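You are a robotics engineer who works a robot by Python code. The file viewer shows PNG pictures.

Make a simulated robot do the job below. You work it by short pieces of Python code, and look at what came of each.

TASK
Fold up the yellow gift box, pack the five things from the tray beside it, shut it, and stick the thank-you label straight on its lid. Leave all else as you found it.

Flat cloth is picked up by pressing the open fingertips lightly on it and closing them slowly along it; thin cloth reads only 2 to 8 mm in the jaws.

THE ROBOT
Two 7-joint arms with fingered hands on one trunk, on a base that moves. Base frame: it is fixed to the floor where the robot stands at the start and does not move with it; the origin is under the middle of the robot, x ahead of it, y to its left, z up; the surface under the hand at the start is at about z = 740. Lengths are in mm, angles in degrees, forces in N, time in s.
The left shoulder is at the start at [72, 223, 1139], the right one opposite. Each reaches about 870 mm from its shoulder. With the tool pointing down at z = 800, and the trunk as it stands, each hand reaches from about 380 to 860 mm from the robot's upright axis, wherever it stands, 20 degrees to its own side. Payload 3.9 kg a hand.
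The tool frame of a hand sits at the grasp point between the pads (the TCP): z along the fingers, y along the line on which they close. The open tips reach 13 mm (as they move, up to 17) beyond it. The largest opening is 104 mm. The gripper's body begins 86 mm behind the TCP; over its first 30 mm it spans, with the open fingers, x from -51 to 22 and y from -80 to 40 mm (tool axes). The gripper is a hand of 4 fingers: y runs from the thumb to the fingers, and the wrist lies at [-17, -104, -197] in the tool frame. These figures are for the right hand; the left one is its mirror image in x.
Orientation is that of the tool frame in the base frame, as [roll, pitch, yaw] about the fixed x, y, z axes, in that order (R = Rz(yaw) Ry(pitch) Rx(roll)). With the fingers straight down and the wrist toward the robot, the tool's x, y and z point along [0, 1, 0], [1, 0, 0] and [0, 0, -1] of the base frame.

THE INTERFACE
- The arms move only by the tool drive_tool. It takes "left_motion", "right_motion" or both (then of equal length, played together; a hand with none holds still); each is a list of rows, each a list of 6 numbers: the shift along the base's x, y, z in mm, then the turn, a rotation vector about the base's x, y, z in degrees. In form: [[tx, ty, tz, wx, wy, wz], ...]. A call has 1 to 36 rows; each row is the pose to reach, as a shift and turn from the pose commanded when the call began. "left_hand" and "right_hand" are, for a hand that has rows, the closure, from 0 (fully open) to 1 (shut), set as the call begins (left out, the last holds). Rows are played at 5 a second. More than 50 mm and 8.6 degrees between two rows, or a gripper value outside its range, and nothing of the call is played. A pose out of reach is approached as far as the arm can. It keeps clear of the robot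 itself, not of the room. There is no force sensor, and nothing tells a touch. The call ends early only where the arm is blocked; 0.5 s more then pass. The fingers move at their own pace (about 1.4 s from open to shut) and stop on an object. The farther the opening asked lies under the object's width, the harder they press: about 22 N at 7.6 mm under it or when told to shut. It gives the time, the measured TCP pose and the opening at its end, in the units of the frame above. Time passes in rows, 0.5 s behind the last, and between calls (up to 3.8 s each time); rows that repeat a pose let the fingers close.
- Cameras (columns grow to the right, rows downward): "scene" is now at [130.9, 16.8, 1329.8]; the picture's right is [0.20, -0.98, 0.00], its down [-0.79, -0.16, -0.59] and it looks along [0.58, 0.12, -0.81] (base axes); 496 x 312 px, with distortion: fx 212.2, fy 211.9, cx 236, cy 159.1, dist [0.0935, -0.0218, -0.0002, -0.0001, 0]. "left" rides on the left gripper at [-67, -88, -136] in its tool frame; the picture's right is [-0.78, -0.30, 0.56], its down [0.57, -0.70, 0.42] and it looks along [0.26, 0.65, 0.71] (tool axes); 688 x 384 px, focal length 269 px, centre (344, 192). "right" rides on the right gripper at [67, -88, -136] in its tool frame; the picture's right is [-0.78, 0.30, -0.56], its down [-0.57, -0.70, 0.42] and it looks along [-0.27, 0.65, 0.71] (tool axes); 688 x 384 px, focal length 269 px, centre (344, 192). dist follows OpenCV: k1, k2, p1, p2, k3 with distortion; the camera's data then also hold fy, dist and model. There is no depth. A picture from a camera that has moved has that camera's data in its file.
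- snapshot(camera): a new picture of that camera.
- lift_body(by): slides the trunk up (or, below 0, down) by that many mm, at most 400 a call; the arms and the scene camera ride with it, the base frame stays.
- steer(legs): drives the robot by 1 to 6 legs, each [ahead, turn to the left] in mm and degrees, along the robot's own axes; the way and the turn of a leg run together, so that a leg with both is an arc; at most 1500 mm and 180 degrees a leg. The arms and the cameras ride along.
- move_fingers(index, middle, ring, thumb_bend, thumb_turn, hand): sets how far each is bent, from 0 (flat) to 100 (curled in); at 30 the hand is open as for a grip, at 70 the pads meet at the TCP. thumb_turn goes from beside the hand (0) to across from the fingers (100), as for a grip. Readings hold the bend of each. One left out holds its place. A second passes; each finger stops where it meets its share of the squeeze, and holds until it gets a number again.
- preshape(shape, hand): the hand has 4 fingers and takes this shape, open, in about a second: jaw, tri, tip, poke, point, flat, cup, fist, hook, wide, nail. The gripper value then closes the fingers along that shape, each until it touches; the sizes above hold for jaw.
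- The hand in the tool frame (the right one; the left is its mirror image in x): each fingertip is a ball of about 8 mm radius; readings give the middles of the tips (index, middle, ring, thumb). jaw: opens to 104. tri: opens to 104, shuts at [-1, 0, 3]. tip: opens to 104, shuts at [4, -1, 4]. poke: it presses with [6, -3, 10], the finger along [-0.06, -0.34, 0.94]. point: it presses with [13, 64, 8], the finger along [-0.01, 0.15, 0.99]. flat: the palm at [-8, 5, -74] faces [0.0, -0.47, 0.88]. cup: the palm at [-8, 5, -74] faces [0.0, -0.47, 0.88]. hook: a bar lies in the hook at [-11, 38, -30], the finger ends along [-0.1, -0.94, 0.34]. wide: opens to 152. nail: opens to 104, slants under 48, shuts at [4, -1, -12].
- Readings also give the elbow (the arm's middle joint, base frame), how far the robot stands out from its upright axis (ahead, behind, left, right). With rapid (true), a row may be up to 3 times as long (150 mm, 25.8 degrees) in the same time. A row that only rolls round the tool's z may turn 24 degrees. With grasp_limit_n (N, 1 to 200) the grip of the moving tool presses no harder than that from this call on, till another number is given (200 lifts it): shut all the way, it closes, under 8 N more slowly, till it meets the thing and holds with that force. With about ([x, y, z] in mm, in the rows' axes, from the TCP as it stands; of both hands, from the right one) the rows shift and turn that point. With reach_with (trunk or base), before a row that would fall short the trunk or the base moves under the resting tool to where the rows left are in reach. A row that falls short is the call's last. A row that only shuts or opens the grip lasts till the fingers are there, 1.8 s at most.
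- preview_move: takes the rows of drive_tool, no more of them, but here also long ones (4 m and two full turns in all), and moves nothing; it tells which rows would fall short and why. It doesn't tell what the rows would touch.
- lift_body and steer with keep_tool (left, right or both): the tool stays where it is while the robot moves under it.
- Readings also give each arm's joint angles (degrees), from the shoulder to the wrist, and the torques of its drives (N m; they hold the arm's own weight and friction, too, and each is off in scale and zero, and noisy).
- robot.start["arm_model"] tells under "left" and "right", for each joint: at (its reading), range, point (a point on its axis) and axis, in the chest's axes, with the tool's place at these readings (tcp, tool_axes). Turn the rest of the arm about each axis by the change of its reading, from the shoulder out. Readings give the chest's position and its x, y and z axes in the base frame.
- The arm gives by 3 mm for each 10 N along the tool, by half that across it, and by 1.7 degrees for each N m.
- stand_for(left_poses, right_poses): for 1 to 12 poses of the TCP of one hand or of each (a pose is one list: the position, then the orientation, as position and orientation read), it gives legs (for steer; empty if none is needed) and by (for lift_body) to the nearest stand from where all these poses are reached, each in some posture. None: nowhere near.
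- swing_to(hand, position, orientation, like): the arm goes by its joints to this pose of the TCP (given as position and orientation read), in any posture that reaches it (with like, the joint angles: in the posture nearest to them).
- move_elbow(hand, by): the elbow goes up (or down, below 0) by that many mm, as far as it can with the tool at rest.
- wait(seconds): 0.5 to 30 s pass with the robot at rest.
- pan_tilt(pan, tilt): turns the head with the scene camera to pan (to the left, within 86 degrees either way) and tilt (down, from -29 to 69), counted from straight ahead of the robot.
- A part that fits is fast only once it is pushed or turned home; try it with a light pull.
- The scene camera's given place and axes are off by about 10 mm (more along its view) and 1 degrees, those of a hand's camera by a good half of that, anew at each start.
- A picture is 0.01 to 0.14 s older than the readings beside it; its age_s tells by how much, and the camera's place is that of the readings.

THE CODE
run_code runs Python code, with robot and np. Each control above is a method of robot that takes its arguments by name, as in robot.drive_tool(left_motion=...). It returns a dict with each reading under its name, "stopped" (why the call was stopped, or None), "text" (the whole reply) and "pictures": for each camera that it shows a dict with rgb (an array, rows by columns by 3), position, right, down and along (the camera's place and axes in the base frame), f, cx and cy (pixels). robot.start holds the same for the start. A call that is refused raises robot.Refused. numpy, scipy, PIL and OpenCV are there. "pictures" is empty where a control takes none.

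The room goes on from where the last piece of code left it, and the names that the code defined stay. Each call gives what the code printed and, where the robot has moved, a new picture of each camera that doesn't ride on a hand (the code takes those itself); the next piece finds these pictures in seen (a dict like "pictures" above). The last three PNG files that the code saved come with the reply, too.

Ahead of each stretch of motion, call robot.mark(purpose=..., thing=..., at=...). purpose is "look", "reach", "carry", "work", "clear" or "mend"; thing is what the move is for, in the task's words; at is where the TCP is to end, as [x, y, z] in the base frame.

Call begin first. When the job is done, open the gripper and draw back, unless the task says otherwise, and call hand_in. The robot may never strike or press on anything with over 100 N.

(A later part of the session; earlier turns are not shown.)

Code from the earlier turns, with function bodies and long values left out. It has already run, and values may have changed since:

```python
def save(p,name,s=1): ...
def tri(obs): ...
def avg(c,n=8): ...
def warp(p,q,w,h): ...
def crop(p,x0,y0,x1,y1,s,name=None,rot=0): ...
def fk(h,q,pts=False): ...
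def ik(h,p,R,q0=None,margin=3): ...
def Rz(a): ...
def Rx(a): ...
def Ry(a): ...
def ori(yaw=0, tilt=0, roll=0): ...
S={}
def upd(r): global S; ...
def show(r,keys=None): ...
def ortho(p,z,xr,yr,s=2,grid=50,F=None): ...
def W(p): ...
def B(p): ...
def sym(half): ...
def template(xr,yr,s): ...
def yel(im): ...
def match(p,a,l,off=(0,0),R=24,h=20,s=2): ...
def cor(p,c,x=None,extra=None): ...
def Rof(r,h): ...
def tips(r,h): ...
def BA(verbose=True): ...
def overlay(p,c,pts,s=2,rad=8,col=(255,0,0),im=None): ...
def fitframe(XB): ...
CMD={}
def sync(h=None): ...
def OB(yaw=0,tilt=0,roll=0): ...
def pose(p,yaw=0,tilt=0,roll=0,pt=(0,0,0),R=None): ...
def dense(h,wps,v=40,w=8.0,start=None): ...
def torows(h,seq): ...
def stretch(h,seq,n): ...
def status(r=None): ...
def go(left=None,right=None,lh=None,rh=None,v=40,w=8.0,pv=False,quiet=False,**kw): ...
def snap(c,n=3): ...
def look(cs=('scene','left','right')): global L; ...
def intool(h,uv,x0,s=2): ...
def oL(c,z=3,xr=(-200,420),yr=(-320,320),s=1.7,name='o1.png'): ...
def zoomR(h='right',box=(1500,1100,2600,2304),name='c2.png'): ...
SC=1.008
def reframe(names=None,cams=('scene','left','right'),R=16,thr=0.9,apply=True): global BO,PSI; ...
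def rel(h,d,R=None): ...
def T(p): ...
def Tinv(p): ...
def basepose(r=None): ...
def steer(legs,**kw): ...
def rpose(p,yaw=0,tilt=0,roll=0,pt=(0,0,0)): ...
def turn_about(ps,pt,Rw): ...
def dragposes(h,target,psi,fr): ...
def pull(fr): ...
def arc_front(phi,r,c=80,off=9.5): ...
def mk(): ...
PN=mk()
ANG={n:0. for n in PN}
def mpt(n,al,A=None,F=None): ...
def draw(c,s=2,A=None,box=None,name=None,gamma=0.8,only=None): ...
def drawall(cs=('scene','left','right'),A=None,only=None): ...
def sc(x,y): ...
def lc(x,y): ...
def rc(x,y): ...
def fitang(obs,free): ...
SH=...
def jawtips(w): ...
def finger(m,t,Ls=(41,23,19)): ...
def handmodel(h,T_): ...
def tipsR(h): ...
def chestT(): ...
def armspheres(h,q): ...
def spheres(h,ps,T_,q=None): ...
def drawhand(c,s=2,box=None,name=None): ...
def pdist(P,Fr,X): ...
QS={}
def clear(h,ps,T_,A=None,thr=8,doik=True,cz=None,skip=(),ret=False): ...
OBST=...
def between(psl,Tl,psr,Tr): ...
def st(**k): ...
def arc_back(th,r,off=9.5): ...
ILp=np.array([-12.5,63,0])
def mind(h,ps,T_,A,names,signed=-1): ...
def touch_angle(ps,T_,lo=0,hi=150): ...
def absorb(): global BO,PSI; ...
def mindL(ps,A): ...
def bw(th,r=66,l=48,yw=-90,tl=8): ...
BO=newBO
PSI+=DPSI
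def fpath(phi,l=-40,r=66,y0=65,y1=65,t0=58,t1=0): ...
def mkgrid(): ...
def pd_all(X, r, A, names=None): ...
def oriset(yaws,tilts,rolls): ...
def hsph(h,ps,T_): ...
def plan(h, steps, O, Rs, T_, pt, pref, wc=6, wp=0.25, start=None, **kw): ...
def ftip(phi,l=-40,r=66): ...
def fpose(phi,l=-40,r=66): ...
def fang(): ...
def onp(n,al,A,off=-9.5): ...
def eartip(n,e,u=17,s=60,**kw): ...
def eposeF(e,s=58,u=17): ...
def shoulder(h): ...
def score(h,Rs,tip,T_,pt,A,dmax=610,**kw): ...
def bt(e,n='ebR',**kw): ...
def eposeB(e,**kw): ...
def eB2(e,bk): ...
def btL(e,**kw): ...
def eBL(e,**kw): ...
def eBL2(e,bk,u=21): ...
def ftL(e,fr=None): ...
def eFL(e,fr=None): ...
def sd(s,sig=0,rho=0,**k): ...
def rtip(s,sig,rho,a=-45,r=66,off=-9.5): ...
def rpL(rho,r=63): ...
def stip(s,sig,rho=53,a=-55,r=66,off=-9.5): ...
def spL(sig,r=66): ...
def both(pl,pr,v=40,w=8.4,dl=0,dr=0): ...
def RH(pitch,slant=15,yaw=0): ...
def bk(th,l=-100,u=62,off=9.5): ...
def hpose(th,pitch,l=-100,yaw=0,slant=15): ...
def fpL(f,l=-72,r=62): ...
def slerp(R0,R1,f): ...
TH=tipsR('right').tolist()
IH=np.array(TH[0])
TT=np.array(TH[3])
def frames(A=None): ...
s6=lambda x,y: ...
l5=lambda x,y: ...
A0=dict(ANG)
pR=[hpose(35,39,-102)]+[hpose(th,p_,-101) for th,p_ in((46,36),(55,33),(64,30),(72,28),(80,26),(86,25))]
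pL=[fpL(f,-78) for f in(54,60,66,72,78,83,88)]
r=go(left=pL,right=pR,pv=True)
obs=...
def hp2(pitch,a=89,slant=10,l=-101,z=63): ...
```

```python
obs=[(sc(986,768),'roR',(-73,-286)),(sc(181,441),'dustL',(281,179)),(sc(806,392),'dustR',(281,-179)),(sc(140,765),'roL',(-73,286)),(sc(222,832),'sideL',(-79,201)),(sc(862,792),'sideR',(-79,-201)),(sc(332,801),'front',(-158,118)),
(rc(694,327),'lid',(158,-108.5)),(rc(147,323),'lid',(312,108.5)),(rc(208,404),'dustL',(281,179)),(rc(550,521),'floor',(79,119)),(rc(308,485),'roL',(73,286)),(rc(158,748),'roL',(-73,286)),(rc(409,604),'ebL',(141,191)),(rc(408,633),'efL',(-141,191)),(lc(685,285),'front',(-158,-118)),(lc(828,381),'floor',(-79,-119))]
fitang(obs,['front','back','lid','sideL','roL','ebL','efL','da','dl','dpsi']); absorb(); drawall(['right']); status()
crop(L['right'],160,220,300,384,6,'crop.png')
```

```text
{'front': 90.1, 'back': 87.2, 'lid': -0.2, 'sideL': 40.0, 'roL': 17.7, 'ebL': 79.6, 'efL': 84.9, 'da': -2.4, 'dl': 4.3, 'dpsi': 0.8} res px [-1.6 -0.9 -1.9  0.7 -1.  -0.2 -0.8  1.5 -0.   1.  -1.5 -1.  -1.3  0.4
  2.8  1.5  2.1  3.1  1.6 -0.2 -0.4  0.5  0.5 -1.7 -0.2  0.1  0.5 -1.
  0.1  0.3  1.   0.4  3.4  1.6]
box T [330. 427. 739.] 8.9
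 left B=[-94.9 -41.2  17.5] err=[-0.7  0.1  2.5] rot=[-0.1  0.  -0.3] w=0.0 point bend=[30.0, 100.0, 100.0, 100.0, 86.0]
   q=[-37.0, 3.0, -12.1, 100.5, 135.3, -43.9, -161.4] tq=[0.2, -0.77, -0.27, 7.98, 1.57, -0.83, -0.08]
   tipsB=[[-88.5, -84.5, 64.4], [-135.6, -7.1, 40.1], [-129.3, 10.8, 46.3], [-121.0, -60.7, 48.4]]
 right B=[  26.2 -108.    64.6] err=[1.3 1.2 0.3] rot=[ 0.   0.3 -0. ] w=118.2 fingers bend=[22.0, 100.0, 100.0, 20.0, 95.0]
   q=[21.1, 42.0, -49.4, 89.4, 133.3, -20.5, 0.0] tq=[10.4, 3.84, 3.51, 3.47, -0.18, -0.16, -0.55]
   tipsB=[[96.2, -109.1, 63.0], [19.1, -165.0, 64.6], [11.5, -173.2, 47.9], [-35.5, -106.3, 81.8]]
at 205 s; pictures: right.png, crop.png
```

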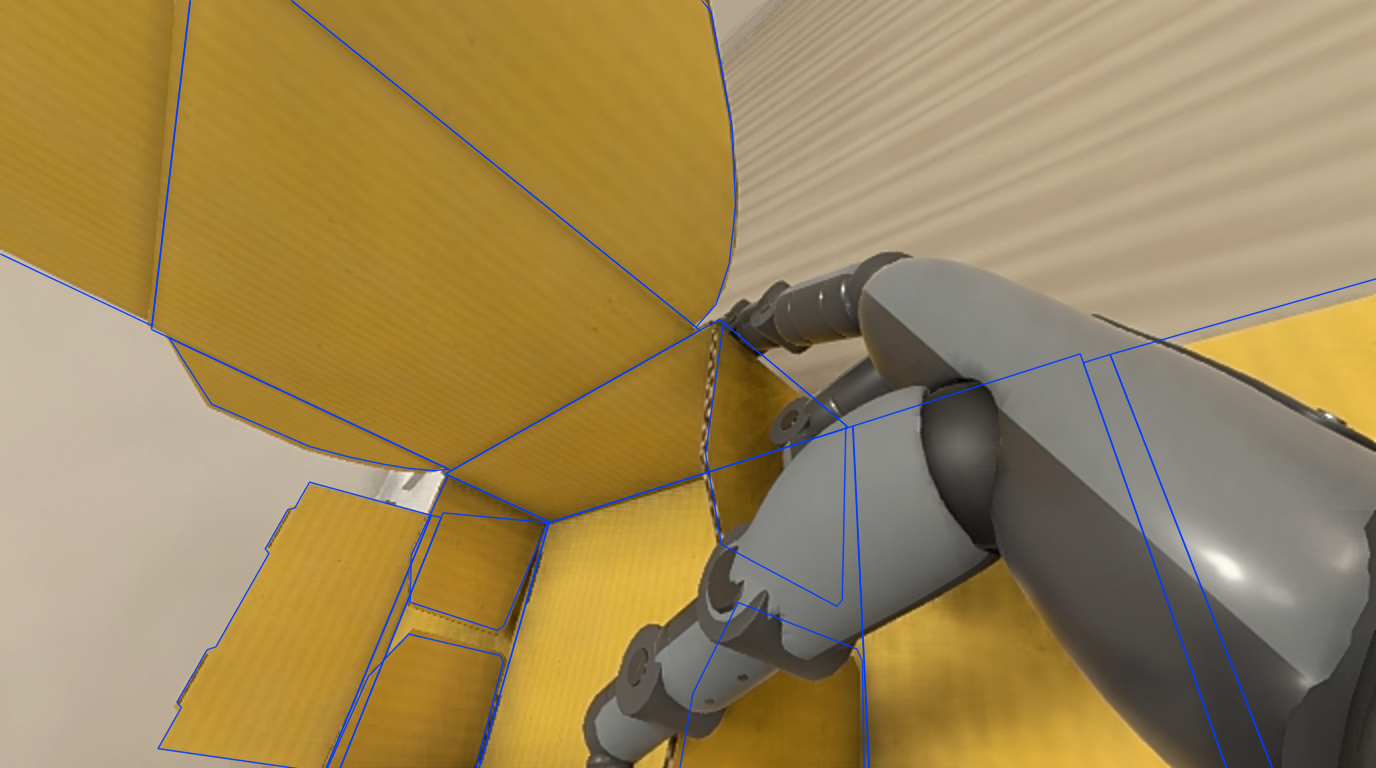

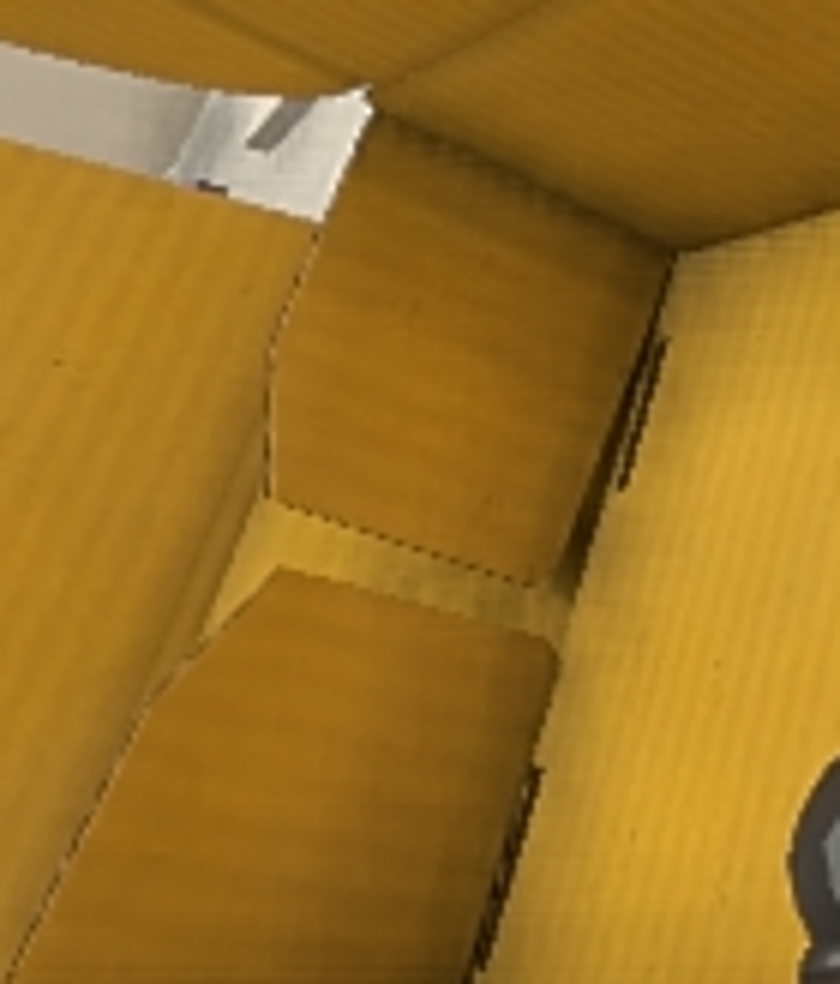

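```python
import inspect
status()
print(ANG); print(BO,PSI)
look(['scene','left','right'])
drawall(['scene','left','right'])
```

```text
left B=[-94.9 -41.2  17.5] err=[-0.7  0.1  2.5] rot=[-0.1  0.  -0.3] w=0.0 point bend=[30.0, 100.0, 100.0, 100.0, 86.0]
   q=[-37.0, 3.0, -12.1, 100.5, 135.3, -43.9, -161.4] tq=[0.2, -0.77, -0.27, 7.98, 1.57, -0.83, -0.08]
   tipsB=[[-88.5, -84.5, 64.4], [-135.6, -7.1, 40.1], [-129.3, 10.8, 46.3], [-121.0, -60.7, 48.4]]
 right B=[  26.2 -108.    64.6] err=[1.3 1.2 0.3] rot=[ 0.   0.3 -0. ] w=118.2 fingers bend=[22.0, 100.0, 100.0, 20.0, 95.0]
   q=[21.1, 42.0, -49.4, 89.4, 133.3, -20.5, 0.0] tq=[10.4, 3.84, 3.51, 3.47, -0.18, -0.16, -0.55]
   tipsB=[[96.2, -109.1, 63.0], [19.1, -165.0, 64.6], [11.5, -173.2, 47.9], [-35.5, -106.3, 81.8]]
{'floor': 0.0, 'front': 90.13486846983538, 'back': 87.20379717165481, 'lid': -0.2221076761844092, 'tuck': 0.0, 'efL': 84.93520314312624, 'ebL': 79.60695548617466, 'sideL': 39.984262192784065, 'brL': 23, 'roL': 17.714692947908446, 'dustL': -1.7299537081617535, 'efR': 87.97702609477606, 'ebR': 91.56160115938745, 'sideR': 0.0, 'brR': 0.0, 'roR': 0.0, 'dustR': 0.0, 'da': 0.0, 'dl': 0.0, 'dpsi': 0.0, 'droll': 0.0, 'dz': 0.0}
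[392.75256093 370.11872447 739.        ] -0.1347144546152016
at 205 s; pictures: scene.png, left.png, right.png
```

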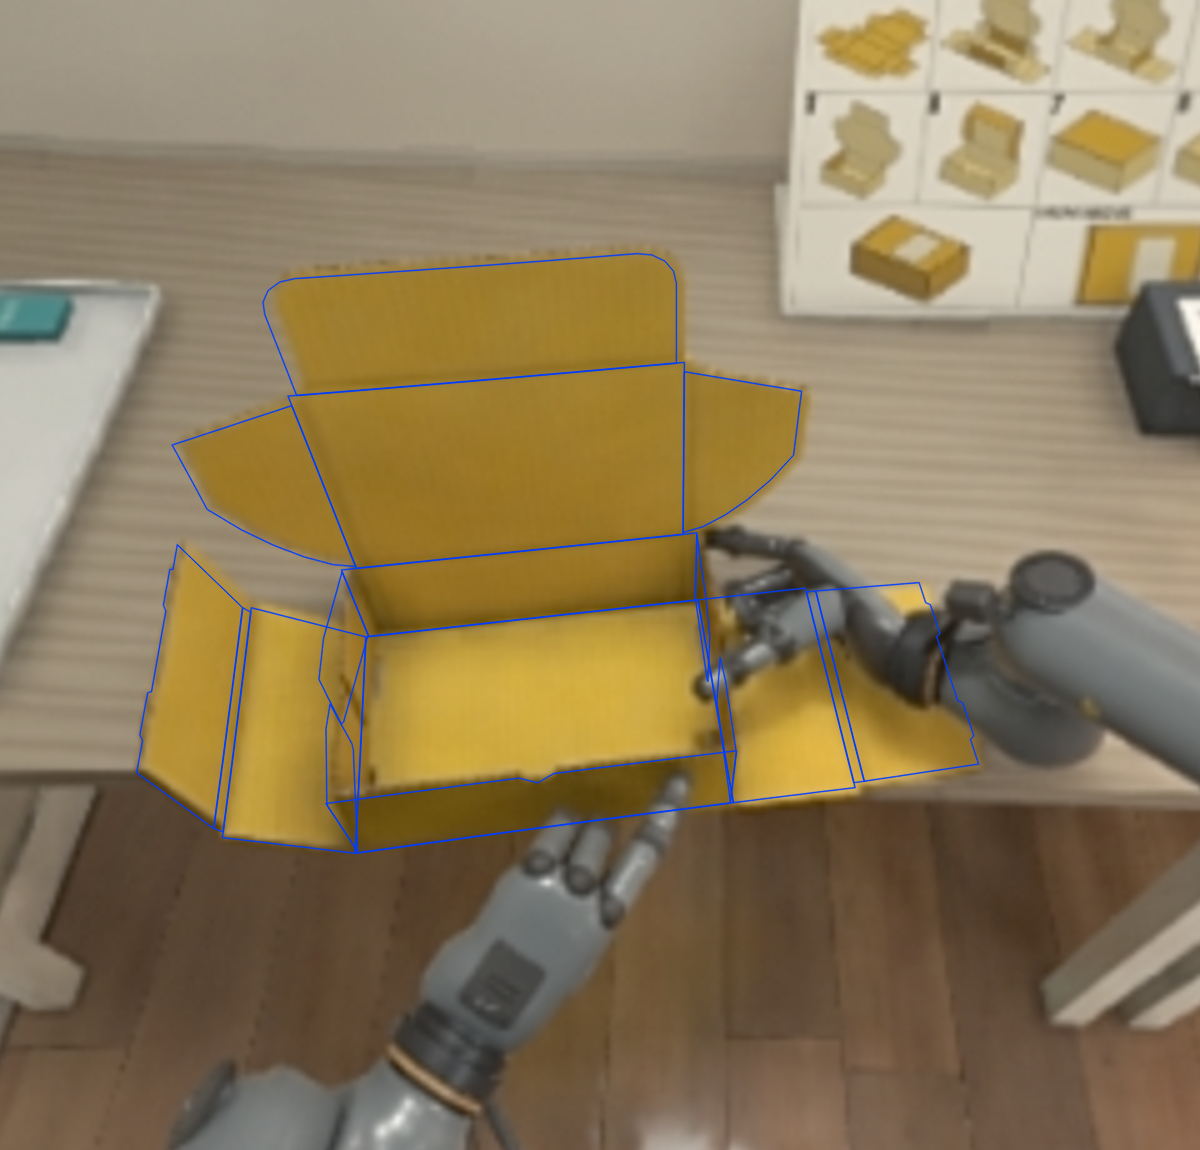

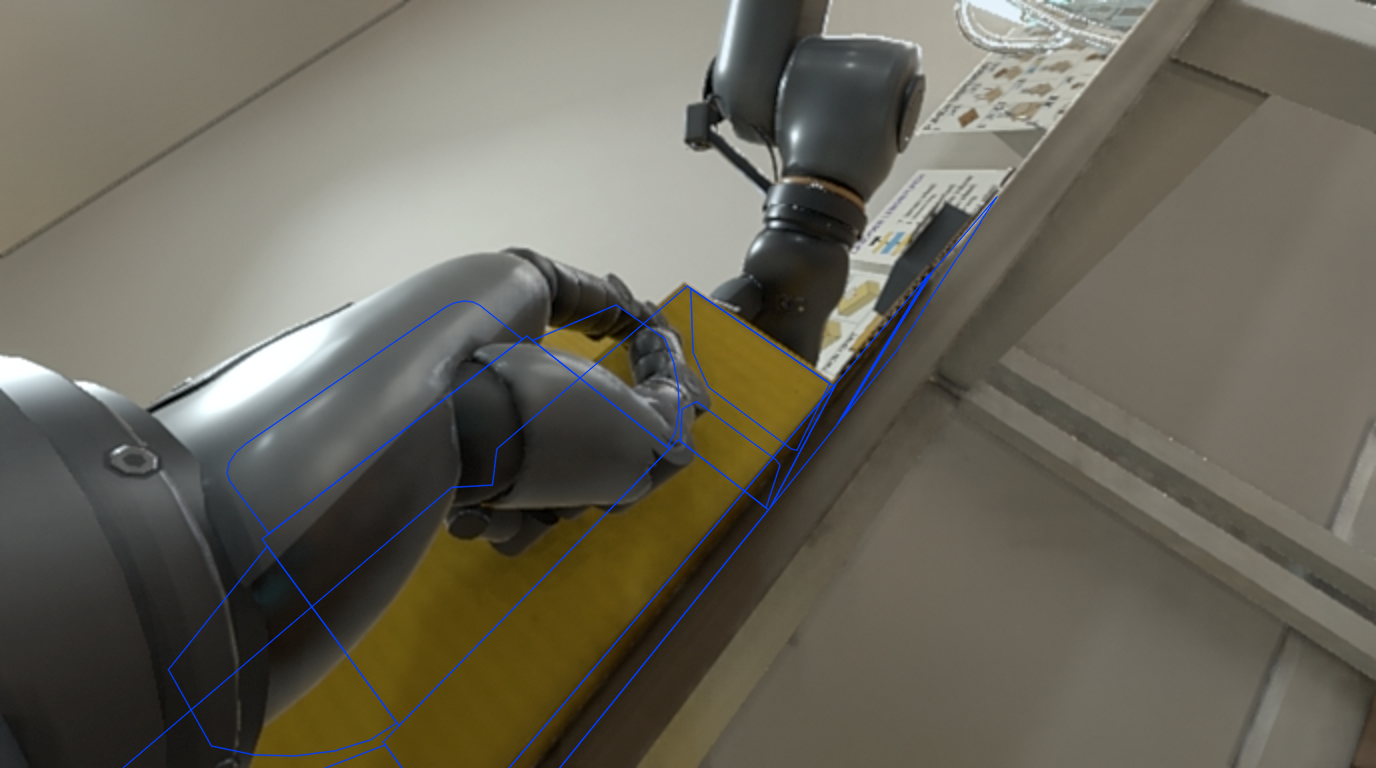

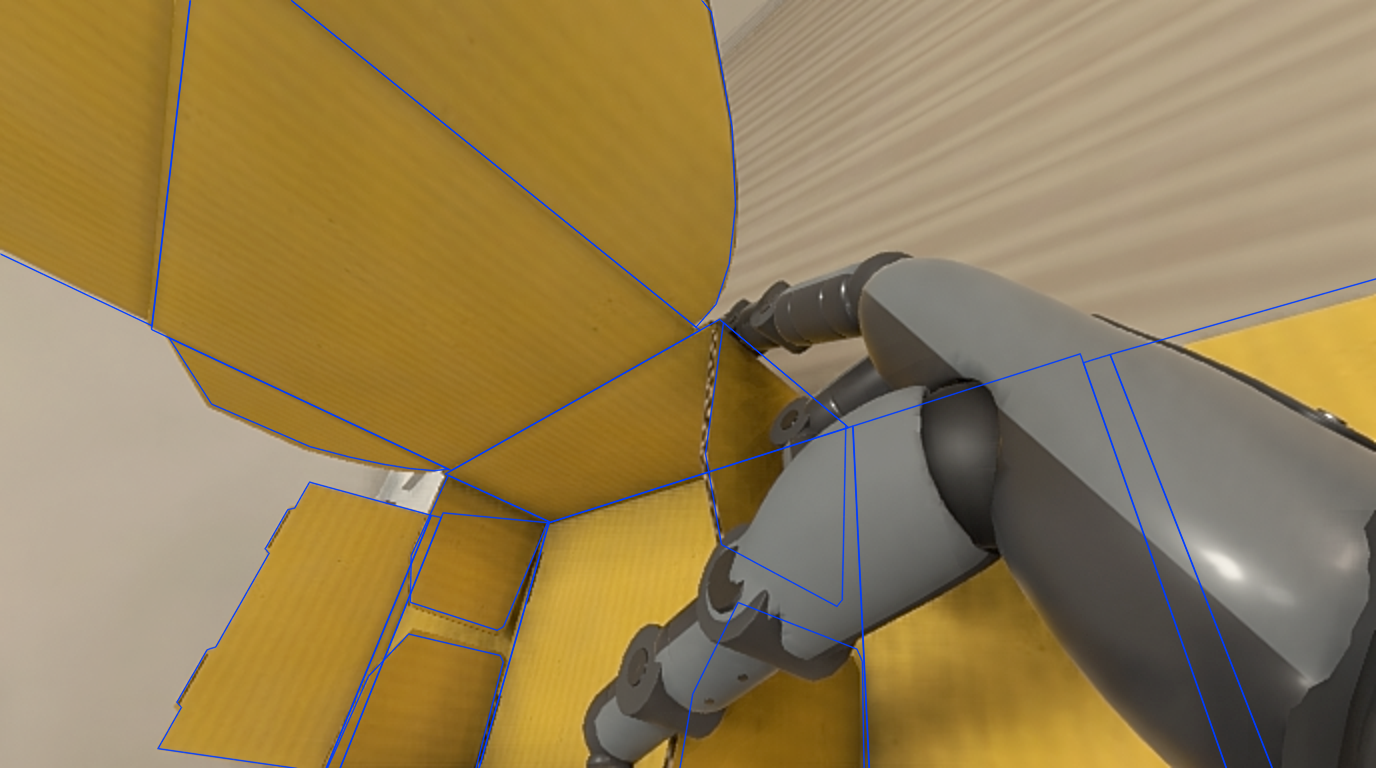

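```python
print({k:(v if k in('floor','sideL','brL','roL','efL','ebL','lid','dustL','tuck','front','back') else '') for k,v in PN.items()})
print({k:np.array(v).tolist() for k,v in SH.items()})
print(OBST)
print(robot.start['arm_model']['left'])
```

```text
{'floor': {'par': None, 'poly': array([[ -79.632, -120.96 ,    0.   ],
       [ -79.632,  120.96 ,    0.   ],
       [  79.632,  120.96 ,    0.   ],
       [  79.632, -120.96 ,    0.   ]]), 'hp': array([79.632,  0.   ,  0.   ]), 'hd': array([-1.,  0.,  0.])}, 'front': {'par': 'floor', 'poly': array([[ -79.632, -118.944,    0.   ],
       [ -79.632,  118.944,    0.   ],
       [-159.264,  118.944,    0.   ],
       [-159.264,   10.08 ,    0.   ],
       [-149.184,    0.   ,    0.   ],
       [-159.264,  -10.08 ,    0.   ],
       [-159.264, -118.944,    0.   ]]), 'hp': array([-79.632,   0.   ,   0.   ]), 'hd': array([-1.,  0.,  0.])}, 'back': {'par': 'floor', 'poly': array([[  79.632, -118.944,    0.   ],
       [  79.632,  118.944,    0.   ],
       [ 159.264,  118.944,    0.   ],
       [ 159.264, -118.944,    0.   ]]), 'hp': array([79.632,  0.   ,  0.   ]), 'hd': array([1., 0., 0.])}, 'lid': {'par': 'back', 'poly': array([[ 159.264, -109.368,    0.   ],
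       [ 159.264,  109.368,    0.   ],
       [ 314.496,  109.368,    0.   ],
       [ 314.496, -109.368,    0.   ]]), 'hp': array([159.264,   0.   ,   0.   ]), 'hd': array([1., 0., 0.])}, 'tuck': {'par': 'lid', 'poly': array([[ 314.496     ,  104.832     ,    0.        ],
       [ 369.936     ,  104.832     ,    0.        ],
       [ 377.48806892,  103.36402651,    0.        ],
       [ 384.19127271,   98.92727271,    0.        ],
       [ 388.62802651,   92.22406892,    0.        ],
       [ 390.096     ,   84.672     ,    0.        ],
       [ 390.096     ,  -84.672     ,    0.        ],
       [ 388.62802651,  -92.22406892,    0.        ],
       [ 384.19127271,  -98.92727271,    0.        ],
       [ 377.48806892, -103.36402651,    0.        ],
       [ 369.936     , -104.832     ,    0.        ],
       [ 314.496     , -104.832     ,    0.        ]]), 'hp': array([314.496,   0.   ,   0.   ]), 'hd': array([1., 0., 0.])}, 'efL': {'par': 'front', 'poly': array([[ -81.648,  118.944,    0.   ],
       [ -81.648,  189.504,    0.   ],
       [ -84.672,  192.528,    0.   ],
       [-142.128,  192.528,    0.   ],
       [-154.224,  169.344,    0.   ],
       [-157.248,  118.944,    0.   ]]), 'hp': array([  0.   , 118.944,   0.   ]), 'hd': array([0., 1., 0.])}, 'ebL': {'par': 'back', 'poly': array([[ 81.648, 118.944,   0.   ],
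       [ 81.648, 189.504,   0.   ],
       [ 84.672, 192.528,   0.   ],
       [142.128, 192.528,   0.   ],
       [154.224, 169.344,   0.   ],
       [157.248, 118.944,   0.   ]]), 'hp': array([  0.   , 118.944,   0.   ]), 'hd': array([0., 1., 0.])}, 'sideL': {'par': 'floor', 'poly': array([[-79.632, 120.96 ,   0.   ],
       [-79.632, 202.608,   0.   ],
       [ 79.632, 202.608,   0.   ],
       [ 79.632, 120.96 ,   0.   ]]), 'hp': array([  0.  , 120.96,   0.  ]), 'hd': array([0., 1., 0.])}, 'brL': {'par': 'sideL', 'poly': array([[-76.104, 202.608,   0.   ],
       [-76.104, 209.664,   0.   ],
       [ 76.104, 209.664,   0.   ],
       [ 76.104, 202.608,   0.   ]]), 'hp': array([  0.   , 202.608,   0.   ]), 'hd': array([0., 1., 0.])}, 'roL': {'par': 'brL', 'poly': array([[-76.104, 209.664,   0.   ],
       [-73.584, 288.288,   0.   ],
       [-55.44 , 288.288,   0.   ],
       [-53.424, 291.312,   0.   ],
       [-28.224, 291.312,   0.   ],
       [-26.208, 288.288,   0.   ],
       [ 26.208, 288.288,   0.   ],
       [ 28.224, 291.312,   0.   ],
       [ 53.424, 291.312,   0.   ],
       [ 55.44 , 288.288,   0.   ],
       [ 73.584, 288.288,   0.   ],
       [ 76.104, 209.664,   0.   ]]), 'hp': array([  0.   , 209.664,   0.   ]), 'hd': array([0., 1., 0.])}, 'dustL': {'par': 'lid', 'poly': array([[161.28 , 109.368,   0.   ],
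       [165.312, 122.976,   0.   ],
       [175.392, 138.096,   0.   ],
       [189.504, 153.216,   0.   ],
       [206.64 , 167.328,   0.   ],
       [227.808, 180.432,   0.   ],
       [283.248, 180.432,   0.   ],
       [307.44 , 109.368,   0.   ]]), 'hp': array([  0.   , 109.368,   0.   ]), 'hd': array([0., 1., 0.])}, 'efR': '', 'ebR': '', 'sideR': '', 'brR': '', 'roR': '', 'dustR': ''}
{'point': [[12.5, 63.0, 0.0], [-11.0, -6.0, -56.0], [-30.0, -9.5, -61.5], [19.0, 30.0, -26.0]], 'jaw': [[12, 59, 3], [-11, 60, 4], [-35, 60, 0], [0, -60, 1]], 'shut': [[7, 8, 4], [-11, 8, 4], [-30, 8, 0], [0, -9, 3]], 'half': [[10, 31, 4], [-11, 31, 4], [-33, 31, 0], [0, -32, 3]], 'wide': [[14.5, 81.0, -14.0], [-11.0, 81.0, -11.0], [-36.0, 80.0, -14.0], [0.0, -84.0, -14.0]], 'flat': [[16.5, 97.0, -24.0], [-10.5, 105.0, -21.0], [-39.0, 96.0, -23.0], [43.0, 56.0, -46.0]], 'thumb': [[8.0, -7.6, -54.0], [-11.0, -6.0, -56.0], [-30.0, -10.0, -61.0], [0.0, -30.0, -1.0]]}
[('TRAY', array([340, 800, 700]), array([ 755, 1090,  770])), ('CARD', array([ 740, -170,  700]), array([ 900,  250, 1040])), ('DISP', array([ 590, -160,  700]), array([705, -40, 825])), ('WALL', array([-500, 1110,    0]), array([1000, 1300, 2000])), ('BACK', array([ 940, -500,    0]), array([1100, 1300, 2000]))]
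{'at': [6.37, 50.04, 16.99, 133.9, 51.22, -100.02, 25.09], 'range': [[-66.0, 170.0], [-23.0, 147.0], [-147.0, 147.0], [2.0, 144.0], [-164.0, 164.0], [-115.0, 115.0], [-172.0, 172.0]], 'point': [[69.8, 153.4, 0.1], [72.1, 222.9, 0.2], [80.2, 289.3, -55.1], [126.9, 448.8, -174.4], [214.4, 422.9, -107.7], [376.0, 381.8, 64.7], [409.1, 381.8, 20.7]], 'axis': [[0.0, -0.9553, -0.2956], [0.9938, -0.0328, 0.1062], [-0.0933, -0.765, 0.6373], [0.348, -0.6247, -0.699], [-0.6074, 0.4177, -0.6757], [-0.3387, -0.9056, -0.2553], [-0.6019, 0.0, 0.7986]], 'slides': [False, False, False, False, False, False, False], 'tcp': [480.5, 365.0, -131.9], 'tool_axes': [[0.0, 1.0, 0.0001], [1.0, 0.0, 0.0001], [0.0001, 0.0001, -1.0]]}
at 205 s; pictures: none, as the robot has not moved
```

```python
SH['claw']=[[12.8,67,-2],[-11,68,-1],[-35,67,-4],[0,-9,3]]
MLp=np.array([11,68,-1.])
def clawL(sig,rho,r,tilt,yaw=-90,a=5,off=-9.5,roll=0): return pose(rtip('L',sig,rho,a=a,r=r,off=off),yaw,tilt,roll,pt=MLp)
seq=[(40,41,60,45,-70,-22),(40,41,60,45,-70,-9.5),(55,48,60,42,-75,-9.5),(70,56,60,38,-80,-9.5),(82,64,59,33,-85,-9.5),(90,75,58,28,-90,-9.5),(90,90,56,22,-90,-9.5),(90,110,60,10,-90,-9.5),(90,125,67,0,-90,-9.5),(90,135,73,0,-90,-9.5)]
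QS.clear()
for sig,rho,r,tilt,yaw,off in seq:
    ps=clawL(sig,rho,r,tilt,yaw,off=off); A=sd('L',sig,rho,efL=90 if sig>60 else 85,ebL=90 if sig>60 else 80)
    tp=B((np.array(SH['claw'])*[-1,1,1])@ps[1].T+ps[0])
    print(sig,rho,B(ps[0]).round(),tp.round().tolist(),clear('left',ps,SH['claw'],A),QS['left'].round())
```

```text
40 41 [-22. 259.  68.] [[-18.0, 211.0, 116.0], [5.0, 218.0, 116.0], [27.0, 229.0, 118.0], [-23.0, 263.0, 59.0]] ik0 el82 w-72 roL-indexT:6 [ -15.   54.    2.   82.  143.  -72. -106.]
40 41 [-22. 247.  70.] [[-18.0, 199.0, 118.0], [5.0, 206.0, 118.0], [27.0, 217.0, 120.0], [-23.0, 251.0, 61.0]] ik0 el85 w-70 roL-indexT:-7 roL-middleT:0 [ -16.   54.    2.   85.  143.  -70. -105.]
55 48 [-18. 210.  90.] [[-18.0, 160.0, 136.0], [5.0, 165.0, 136.0], [28.0, 174.0, 138.0], [-20.0, 215.0, 82.0]] ik0 el93 w-66 roL-indexT:-5 roL-middleT:-0 [ -15.   57.   -1.   93.  141.  -66. -100.]
70 56 [-15. 170.  97.] [[-19.0, 117.0, 140.0], [5.0, 120.0, 140.0], [28.0, 127.0, 141.0], [-16.0, 175.0, 89.0]] ik0 el98 w-62 roL-indexT:-2 roL-middleT:0 [-11.  59.  -6.  98. 136. -62. -95.]
82 64 [-11. 141.  92.] [[-19.0, 85.0, 130.0], [5.0, 85.0, 130.0], [29.0, 90.0, 132.0], [-11.0, 147.0, 85.0]] ik0 el101 w-60 sideL-thumbT:5 brL-thumbT:5 roL-indexT:-0 roL-middleT:-0 [ -4.  61. -13. 101. 130. -60. -90.]
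90 75 [ -6. 122.  80.] [[-19.0, 64.0, 113.0], [5.0, 63.0, 113.0], [29.0, 65.0, 115.0], [-6.0, 129.0, 73.0]] ik0 el100 w-61 efL-thumbT:3 sideL-thumbT:-2 brL-thumbT:3 roL-middleT:0 roL-indexT:1 [  2.  60. -19. 100. 123. -61. -86.]
90 90 [ -6. 122.  71.] [[-19.0, 61.0, 98.0], [5.0, 60.0, 98.0], [29.0, 62.0, 100.0], [-6.0, 129.0, 65.0]] ik0 el104 w-57 efL-thumbT:1 sideL-thumbT:-1 roL-middleT:-0 roL-indexT:1 [  4.  62. -23. 104. 117. -57. -81.]
90 110 [ -6. 122.  63.] [[-19.0, 56.0, 76.0], [5.0, 55.0, 75.0], [29.0, 57.0, 78.0], [-6.0, 130.0, 58.0]] ik0 el110 w-54 efL-thumbT:2 sideL-thumbT:-0 roL-middleT:0 roL-indexT:0 [  8.  65. -29. 110. 102. -54. -66.]
90 125 [ -6. 122.  54.] [[-19.0, 55.0, 56.0], [5.0, 54.0, 55.0], [29.0, 55.0, 58.0], [-6.0, 131.0, 51.0]] ik0 el113 w-55 efL-thumbT:2 sideL-thumbT:0 roL-middleT:-0 roL-indexT:0 [ 12.  65. -35. 113.  88. -55. -53.]
90 135 [ -6. 124.  40.] [[-19.0, 57.0, 42.0], [5.0, 56.0, 41.0], [29.0, 57.0, 44.0], [-6.0, 133.0, 37.0]] ik0 el111 w-54 efL-thumbT:4 sideL-thumbT:2 roL-indexT:-0 roL-middleT:-0 [ 12.  64. -36. 111.  88. -54. -55.]
at 205 s; pictures: none, as the robot has not moved
```

```python
p_pre=clawL(40,41,60,45,-85,off=-24)
print(B(p_pre[0]))
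wl=[pose((-104,-78,66),-37,60,18,pt=ILp),pose((-116,40,90),-55,52,10,pt=ILp),pose((-108,190,112),-75,46,3,pt=ILp),pose((-60,222,116),-83,45,0,pt=ILp),p_pre]
QS.clear()
for ps in dense('left',wl,40,8): print(B(ps[0]).round(),clear('left',ps,SH['point'],thr=14),QS['left'].round())
print(clear('left',p_pre,SH['claw'],thr=20))
go(left=wl,pv=True);
```

```text
[-10.0472456  266.38337455  67.31414832]
[-112.  -36.   18.] ik0 el104 w-42  [ -40.    5.  -13.  104.  135.  -42. -159.]
[-114.   -6.   24.] ik0 el108 w-40  [ -40.   13.  -12.  108.  136.  -40. -151.]
[-116.   24.   31.] ik0 el111 w-40  [ -40.   21.  -11.  111.  137.  -40. -143.]
[-119.   54.   37.] ik0 el112 w-41  [ -39.   28.   -8.  112.  138.  -41. -136.]
[-121.   84.   43.] ik0 el113 w-44  [ -39.   34.   -5.  113.  140.  -44. -130.]
[-117.  122.   49.] ik0 el110 w-50  [ -38.   40.   -2.  110.  142.  -50. -124.]
[-113.  160.   55.] ik0 el106 w-57 roL+ringM:11 roL+ringP:11 [ -36.   46.    1.  106.  143.  -57. -120.]
[-109.  198.   61.] ik0 el101 w-64  [ -33.   50.    3.  101.  145.  -64. -117.]
[-105.  236.   67.] ik0 el94 w-73  [ -29.   54.    4.   94.  146.  -73. -114.]
[-79. 252.  69.] ik0 el86 w-79 roL-indexT:5 roL-indexM:13 [ -21.   56.    2.   86.  144.  -79. -111.]
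[-53. 268.  71.] ik0 el77 w-86  [ -11.   56.   -1.   77.  142.  -86. -108.]
[-32. 267.  69.] ik0 el72 w-88  [  -5.   55.   -3.   72.  140.  -88. -108.]
[-10. 266.  67.] ik0 el66 w-91  [   1.   53.   -5.   66.  138.  -91. -107.]
ik0 el66 w-91 roL-indexT:14 roL-middleT:14
13 rows: every row is in reach
left fingertips at the last pose, as now bent (base frame): [[375.0, 591.0, 851.0], [391.0, 681.0, 843.0], [410.0, 689.0, 844.0], [365.0, 632.0, 849.0]]
at 205 s; pictures: scene
```

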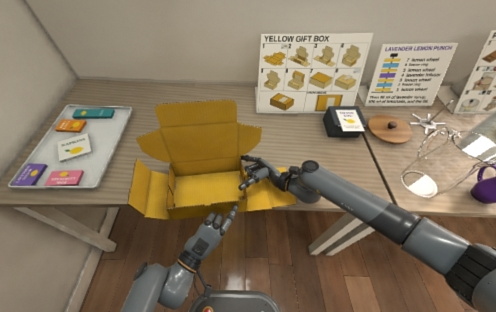

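```python
p_pre=clawL(40,41,60,45,-85,off=-30)
wl=[pose((-92,-82,65),-35,62,20,pt=ILp,)+(3,),pose((-106,-70,67),-37,60,18,pt=ILp),pose((-122,40,90),-55,52,10,pt=ILp),pose((-120,195,112),-75,46,3,pt=ILp),pose((-72,238,116),-83,45,0,pt=ILp),p_pre]
wl[0]=(CMD['left'][0],CMD['left'][1])
it=tips(S,'right')[0]
pr=turn_about(CMD['right'],it,Rz(PSI)@Ry(-1.5)@Rz(-PSI))
robot.mark(purpose='reach',thing='left roll-over flap of the gift box',at=p_pre[0].tolist())
sl,sr=both(wl,[pr],v=45)
go(left=sl,right=sr,v=50,w=8.55)
r=upd(robot.move_fingers(hand='left',index=23,middle=23,ring=23,thumb_bend=62)); status()
look(); drawall()
```

```text
t 207.9 rows 13 chest z 1219.6
 left B=[ -8.8 271.9  67.4] err=[ 1.3 -0.4  1. ] rot=[ 0.1  0.2 -0.2] w=0.0 point bend=[29.0, 100.0, 100.0, 100.0, 86.0]
   q=[1.4, 51.6, -2.1, 64.4, 135.3, -93.1, -106.3] tq=[7.36, 14.58, 7.03, 4.81, 1.12, -0.38, -0.05]
   tipsB=[[-18.1, 226.7, 112.2], [-1.4, 317.3, 102.4], [17.3, 324.2, 103.5], [-27.2, 267.7, 108.2]]
 right B=[  26.2 -108.4   59.2] err=[ 1.3  0.8 -3.2] rot=[-0.2  0.  -0.2] w=111.1 fingers bend=[26.0, 100.0, 100.0, 14.0, 99.0]
   q=[19.3, 40.3, -47.1, 88.1, 132.8, -21.9, -3.3] tq=[12.94, 3.01, 5.17, 5.34, 0.38, 0.04, -0.18]
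   tipsB=[[91.5, -106.2, 59.4], [19.0, -165.3, 59.2], [11.8, -173.6, 42.3], [-35.0, -107.4, 67.7]]
 left B=[ -8.3 271.8  67.1] err=[ 1.8 -0.5  0.7] rot=[ 0.1  0.2 -0.2] w=64.1 fingers bend=[29.0, 85.0, 86.0, 44.0, 87.0]
   q=[1.3, 51.6, -2.1, 64.5, 135.4, -93.0, -106.4] tq=[7.67, 13.92, 6.91, 4.48, 1.13, -0.47, -0.08]
   tipsB=[[-17.6, 226.6, 111.9], [0.2, 295.4, 88.6], [19.1, 305.0, 90.5], [-28.1, 281.9, 56.2]]
 right B=[  26.9 -108.6   61.2] err=[ 2.   0.6 -1.2] rot=[-0.3  0.  -0.3] w=110.2 fingers bend=[27.0, 100.0, 100.0, 14.0, 99.0]
   q=[19.3, 40.3, -47.1, 88.1, 132.8, -21.9, -3.3] tq=[12.1, 2.66, 5.31, 5.27, 0.4, -0.06, -0.21]
   tipsB=[[91.2, -106.5, 61.9], [19.6, -165.5, 61.4], [12.5, -173.8, 44.5], [-34.3, -107.5, 69.7]]
at 209 s; pictures: scene, scene.png, left.png, right.png
```

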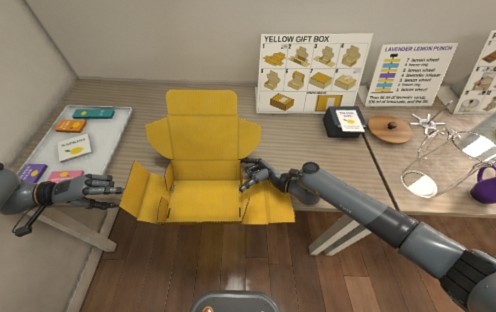

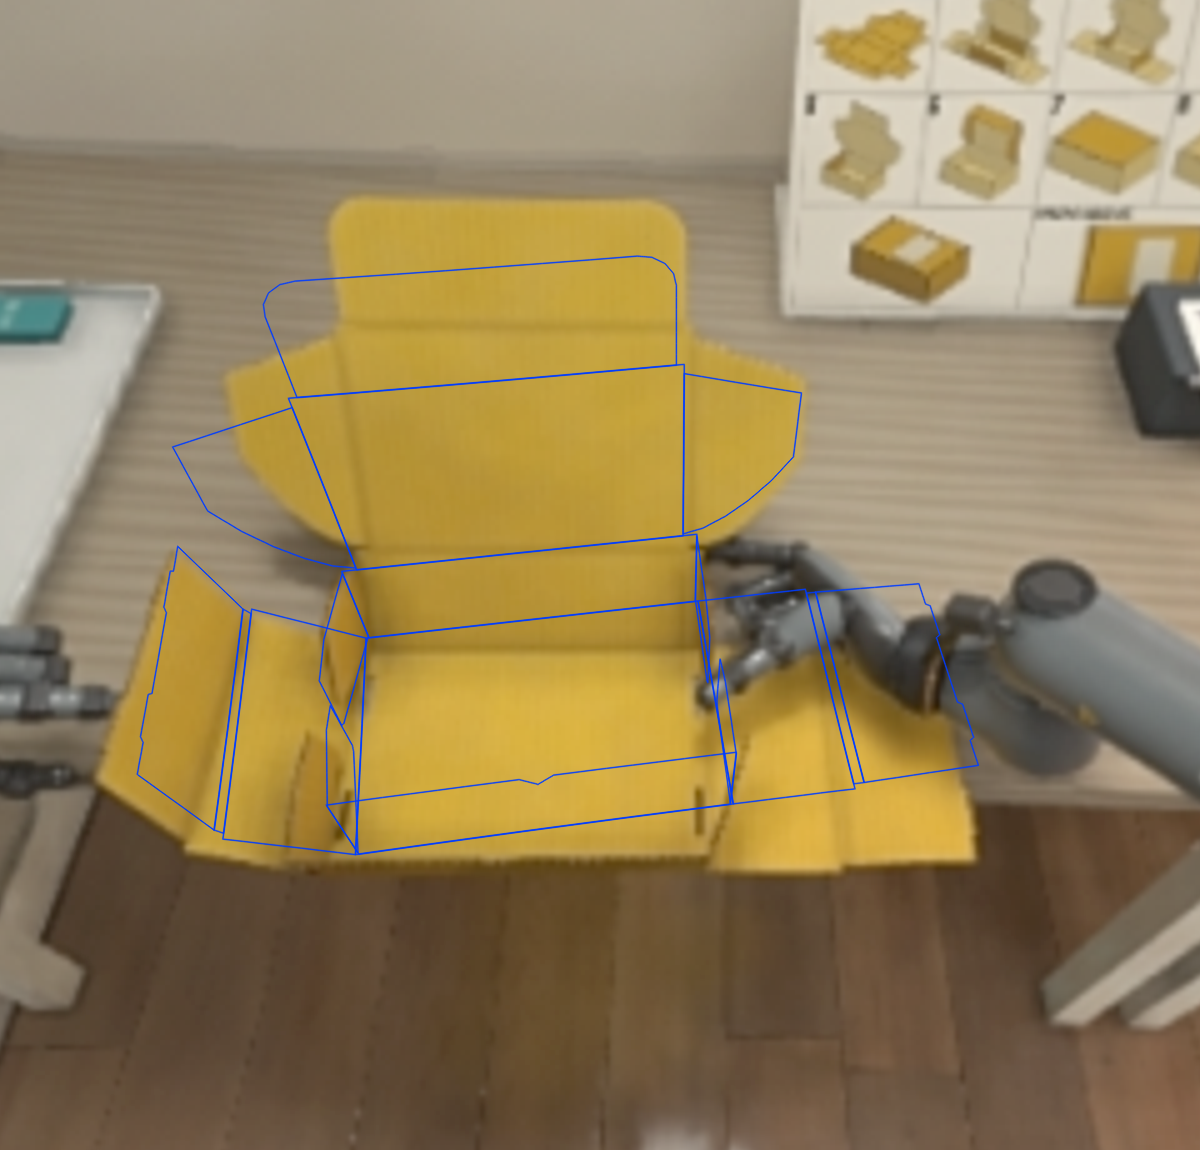

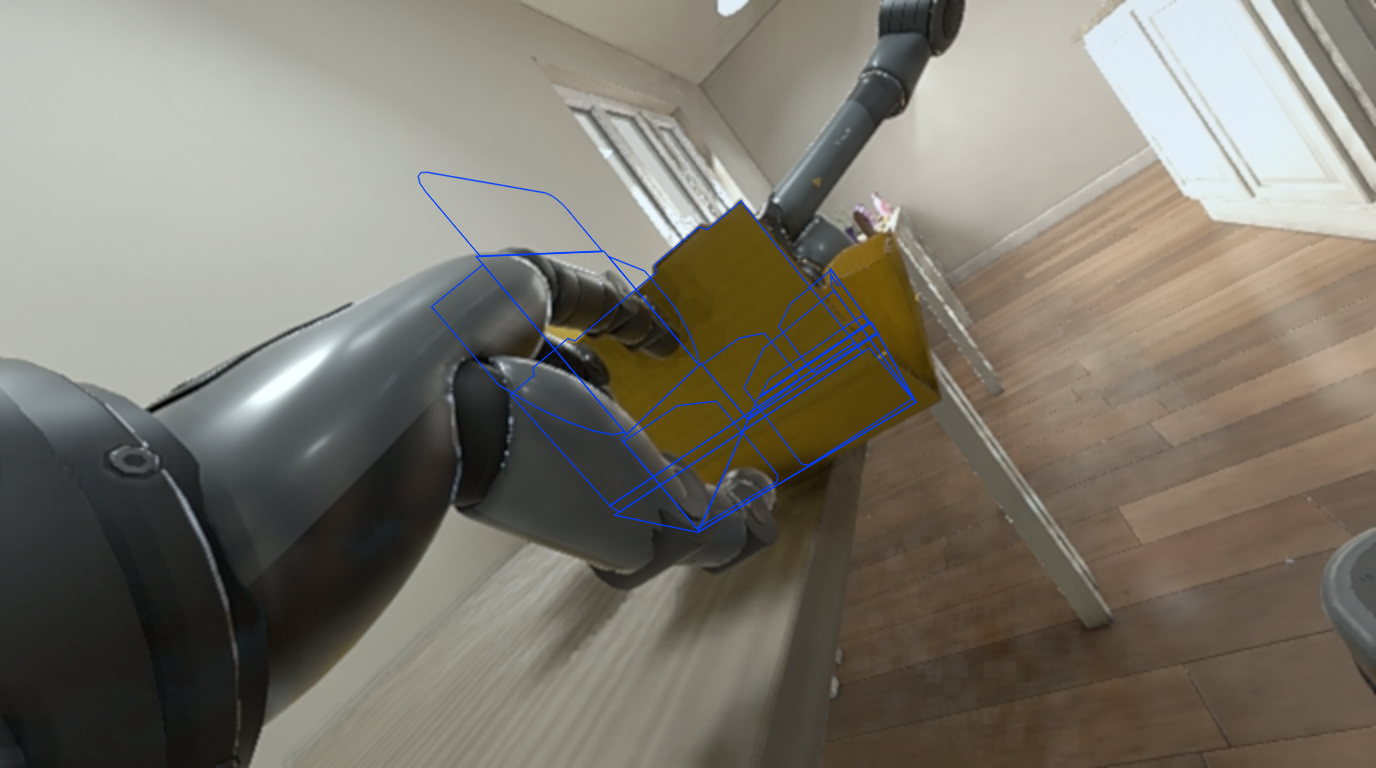

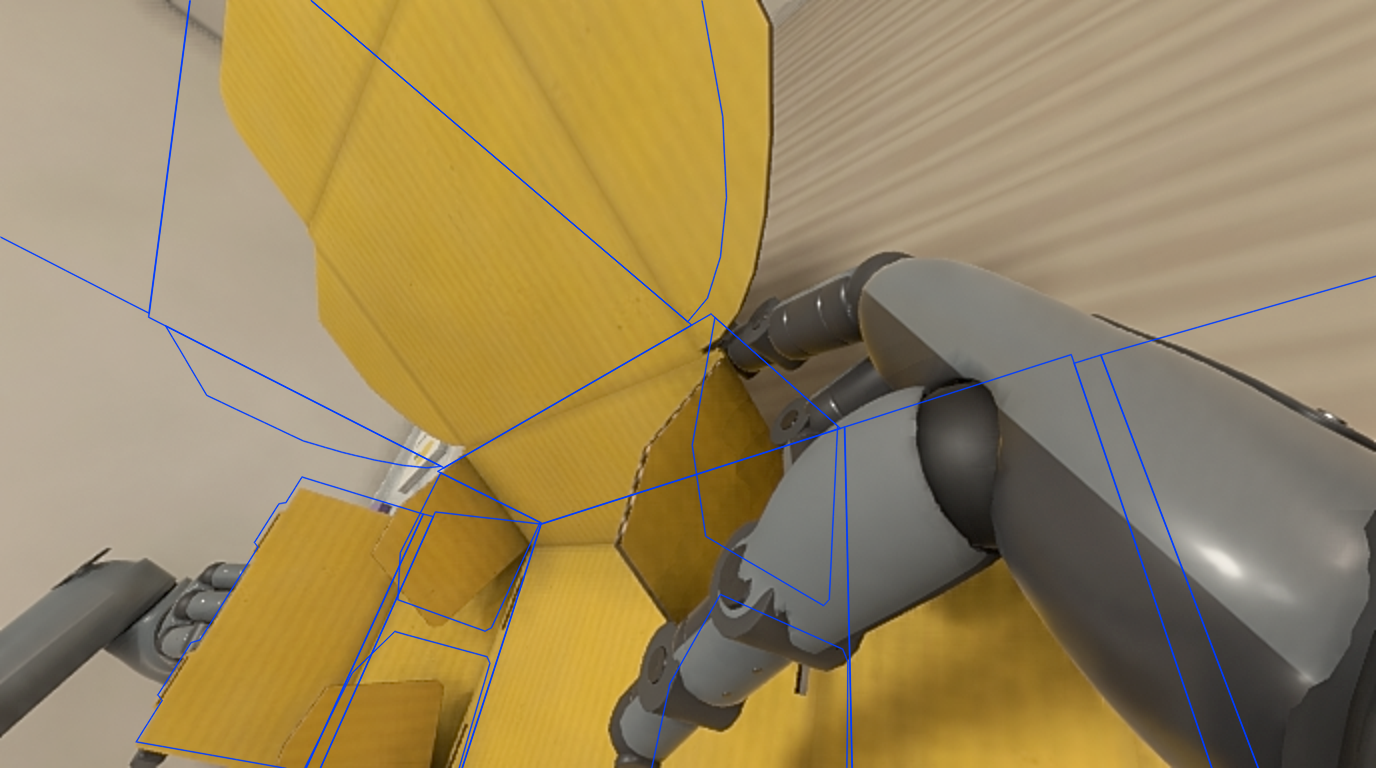

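```python
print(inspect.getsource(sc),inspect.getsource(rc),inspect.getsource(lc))
crop(L['scene'],100,50,340,280,5,'scene.png')
save(L['right'],'right.png',2); save(L['left'],'left.png',2)
print(SC)
```

```text
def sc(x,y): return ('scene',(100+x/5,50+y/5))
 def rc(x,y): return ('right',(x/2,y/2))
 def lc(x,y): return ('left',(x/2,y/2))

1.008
at 209 s; pictures: scene.png, right.png, left.png
```

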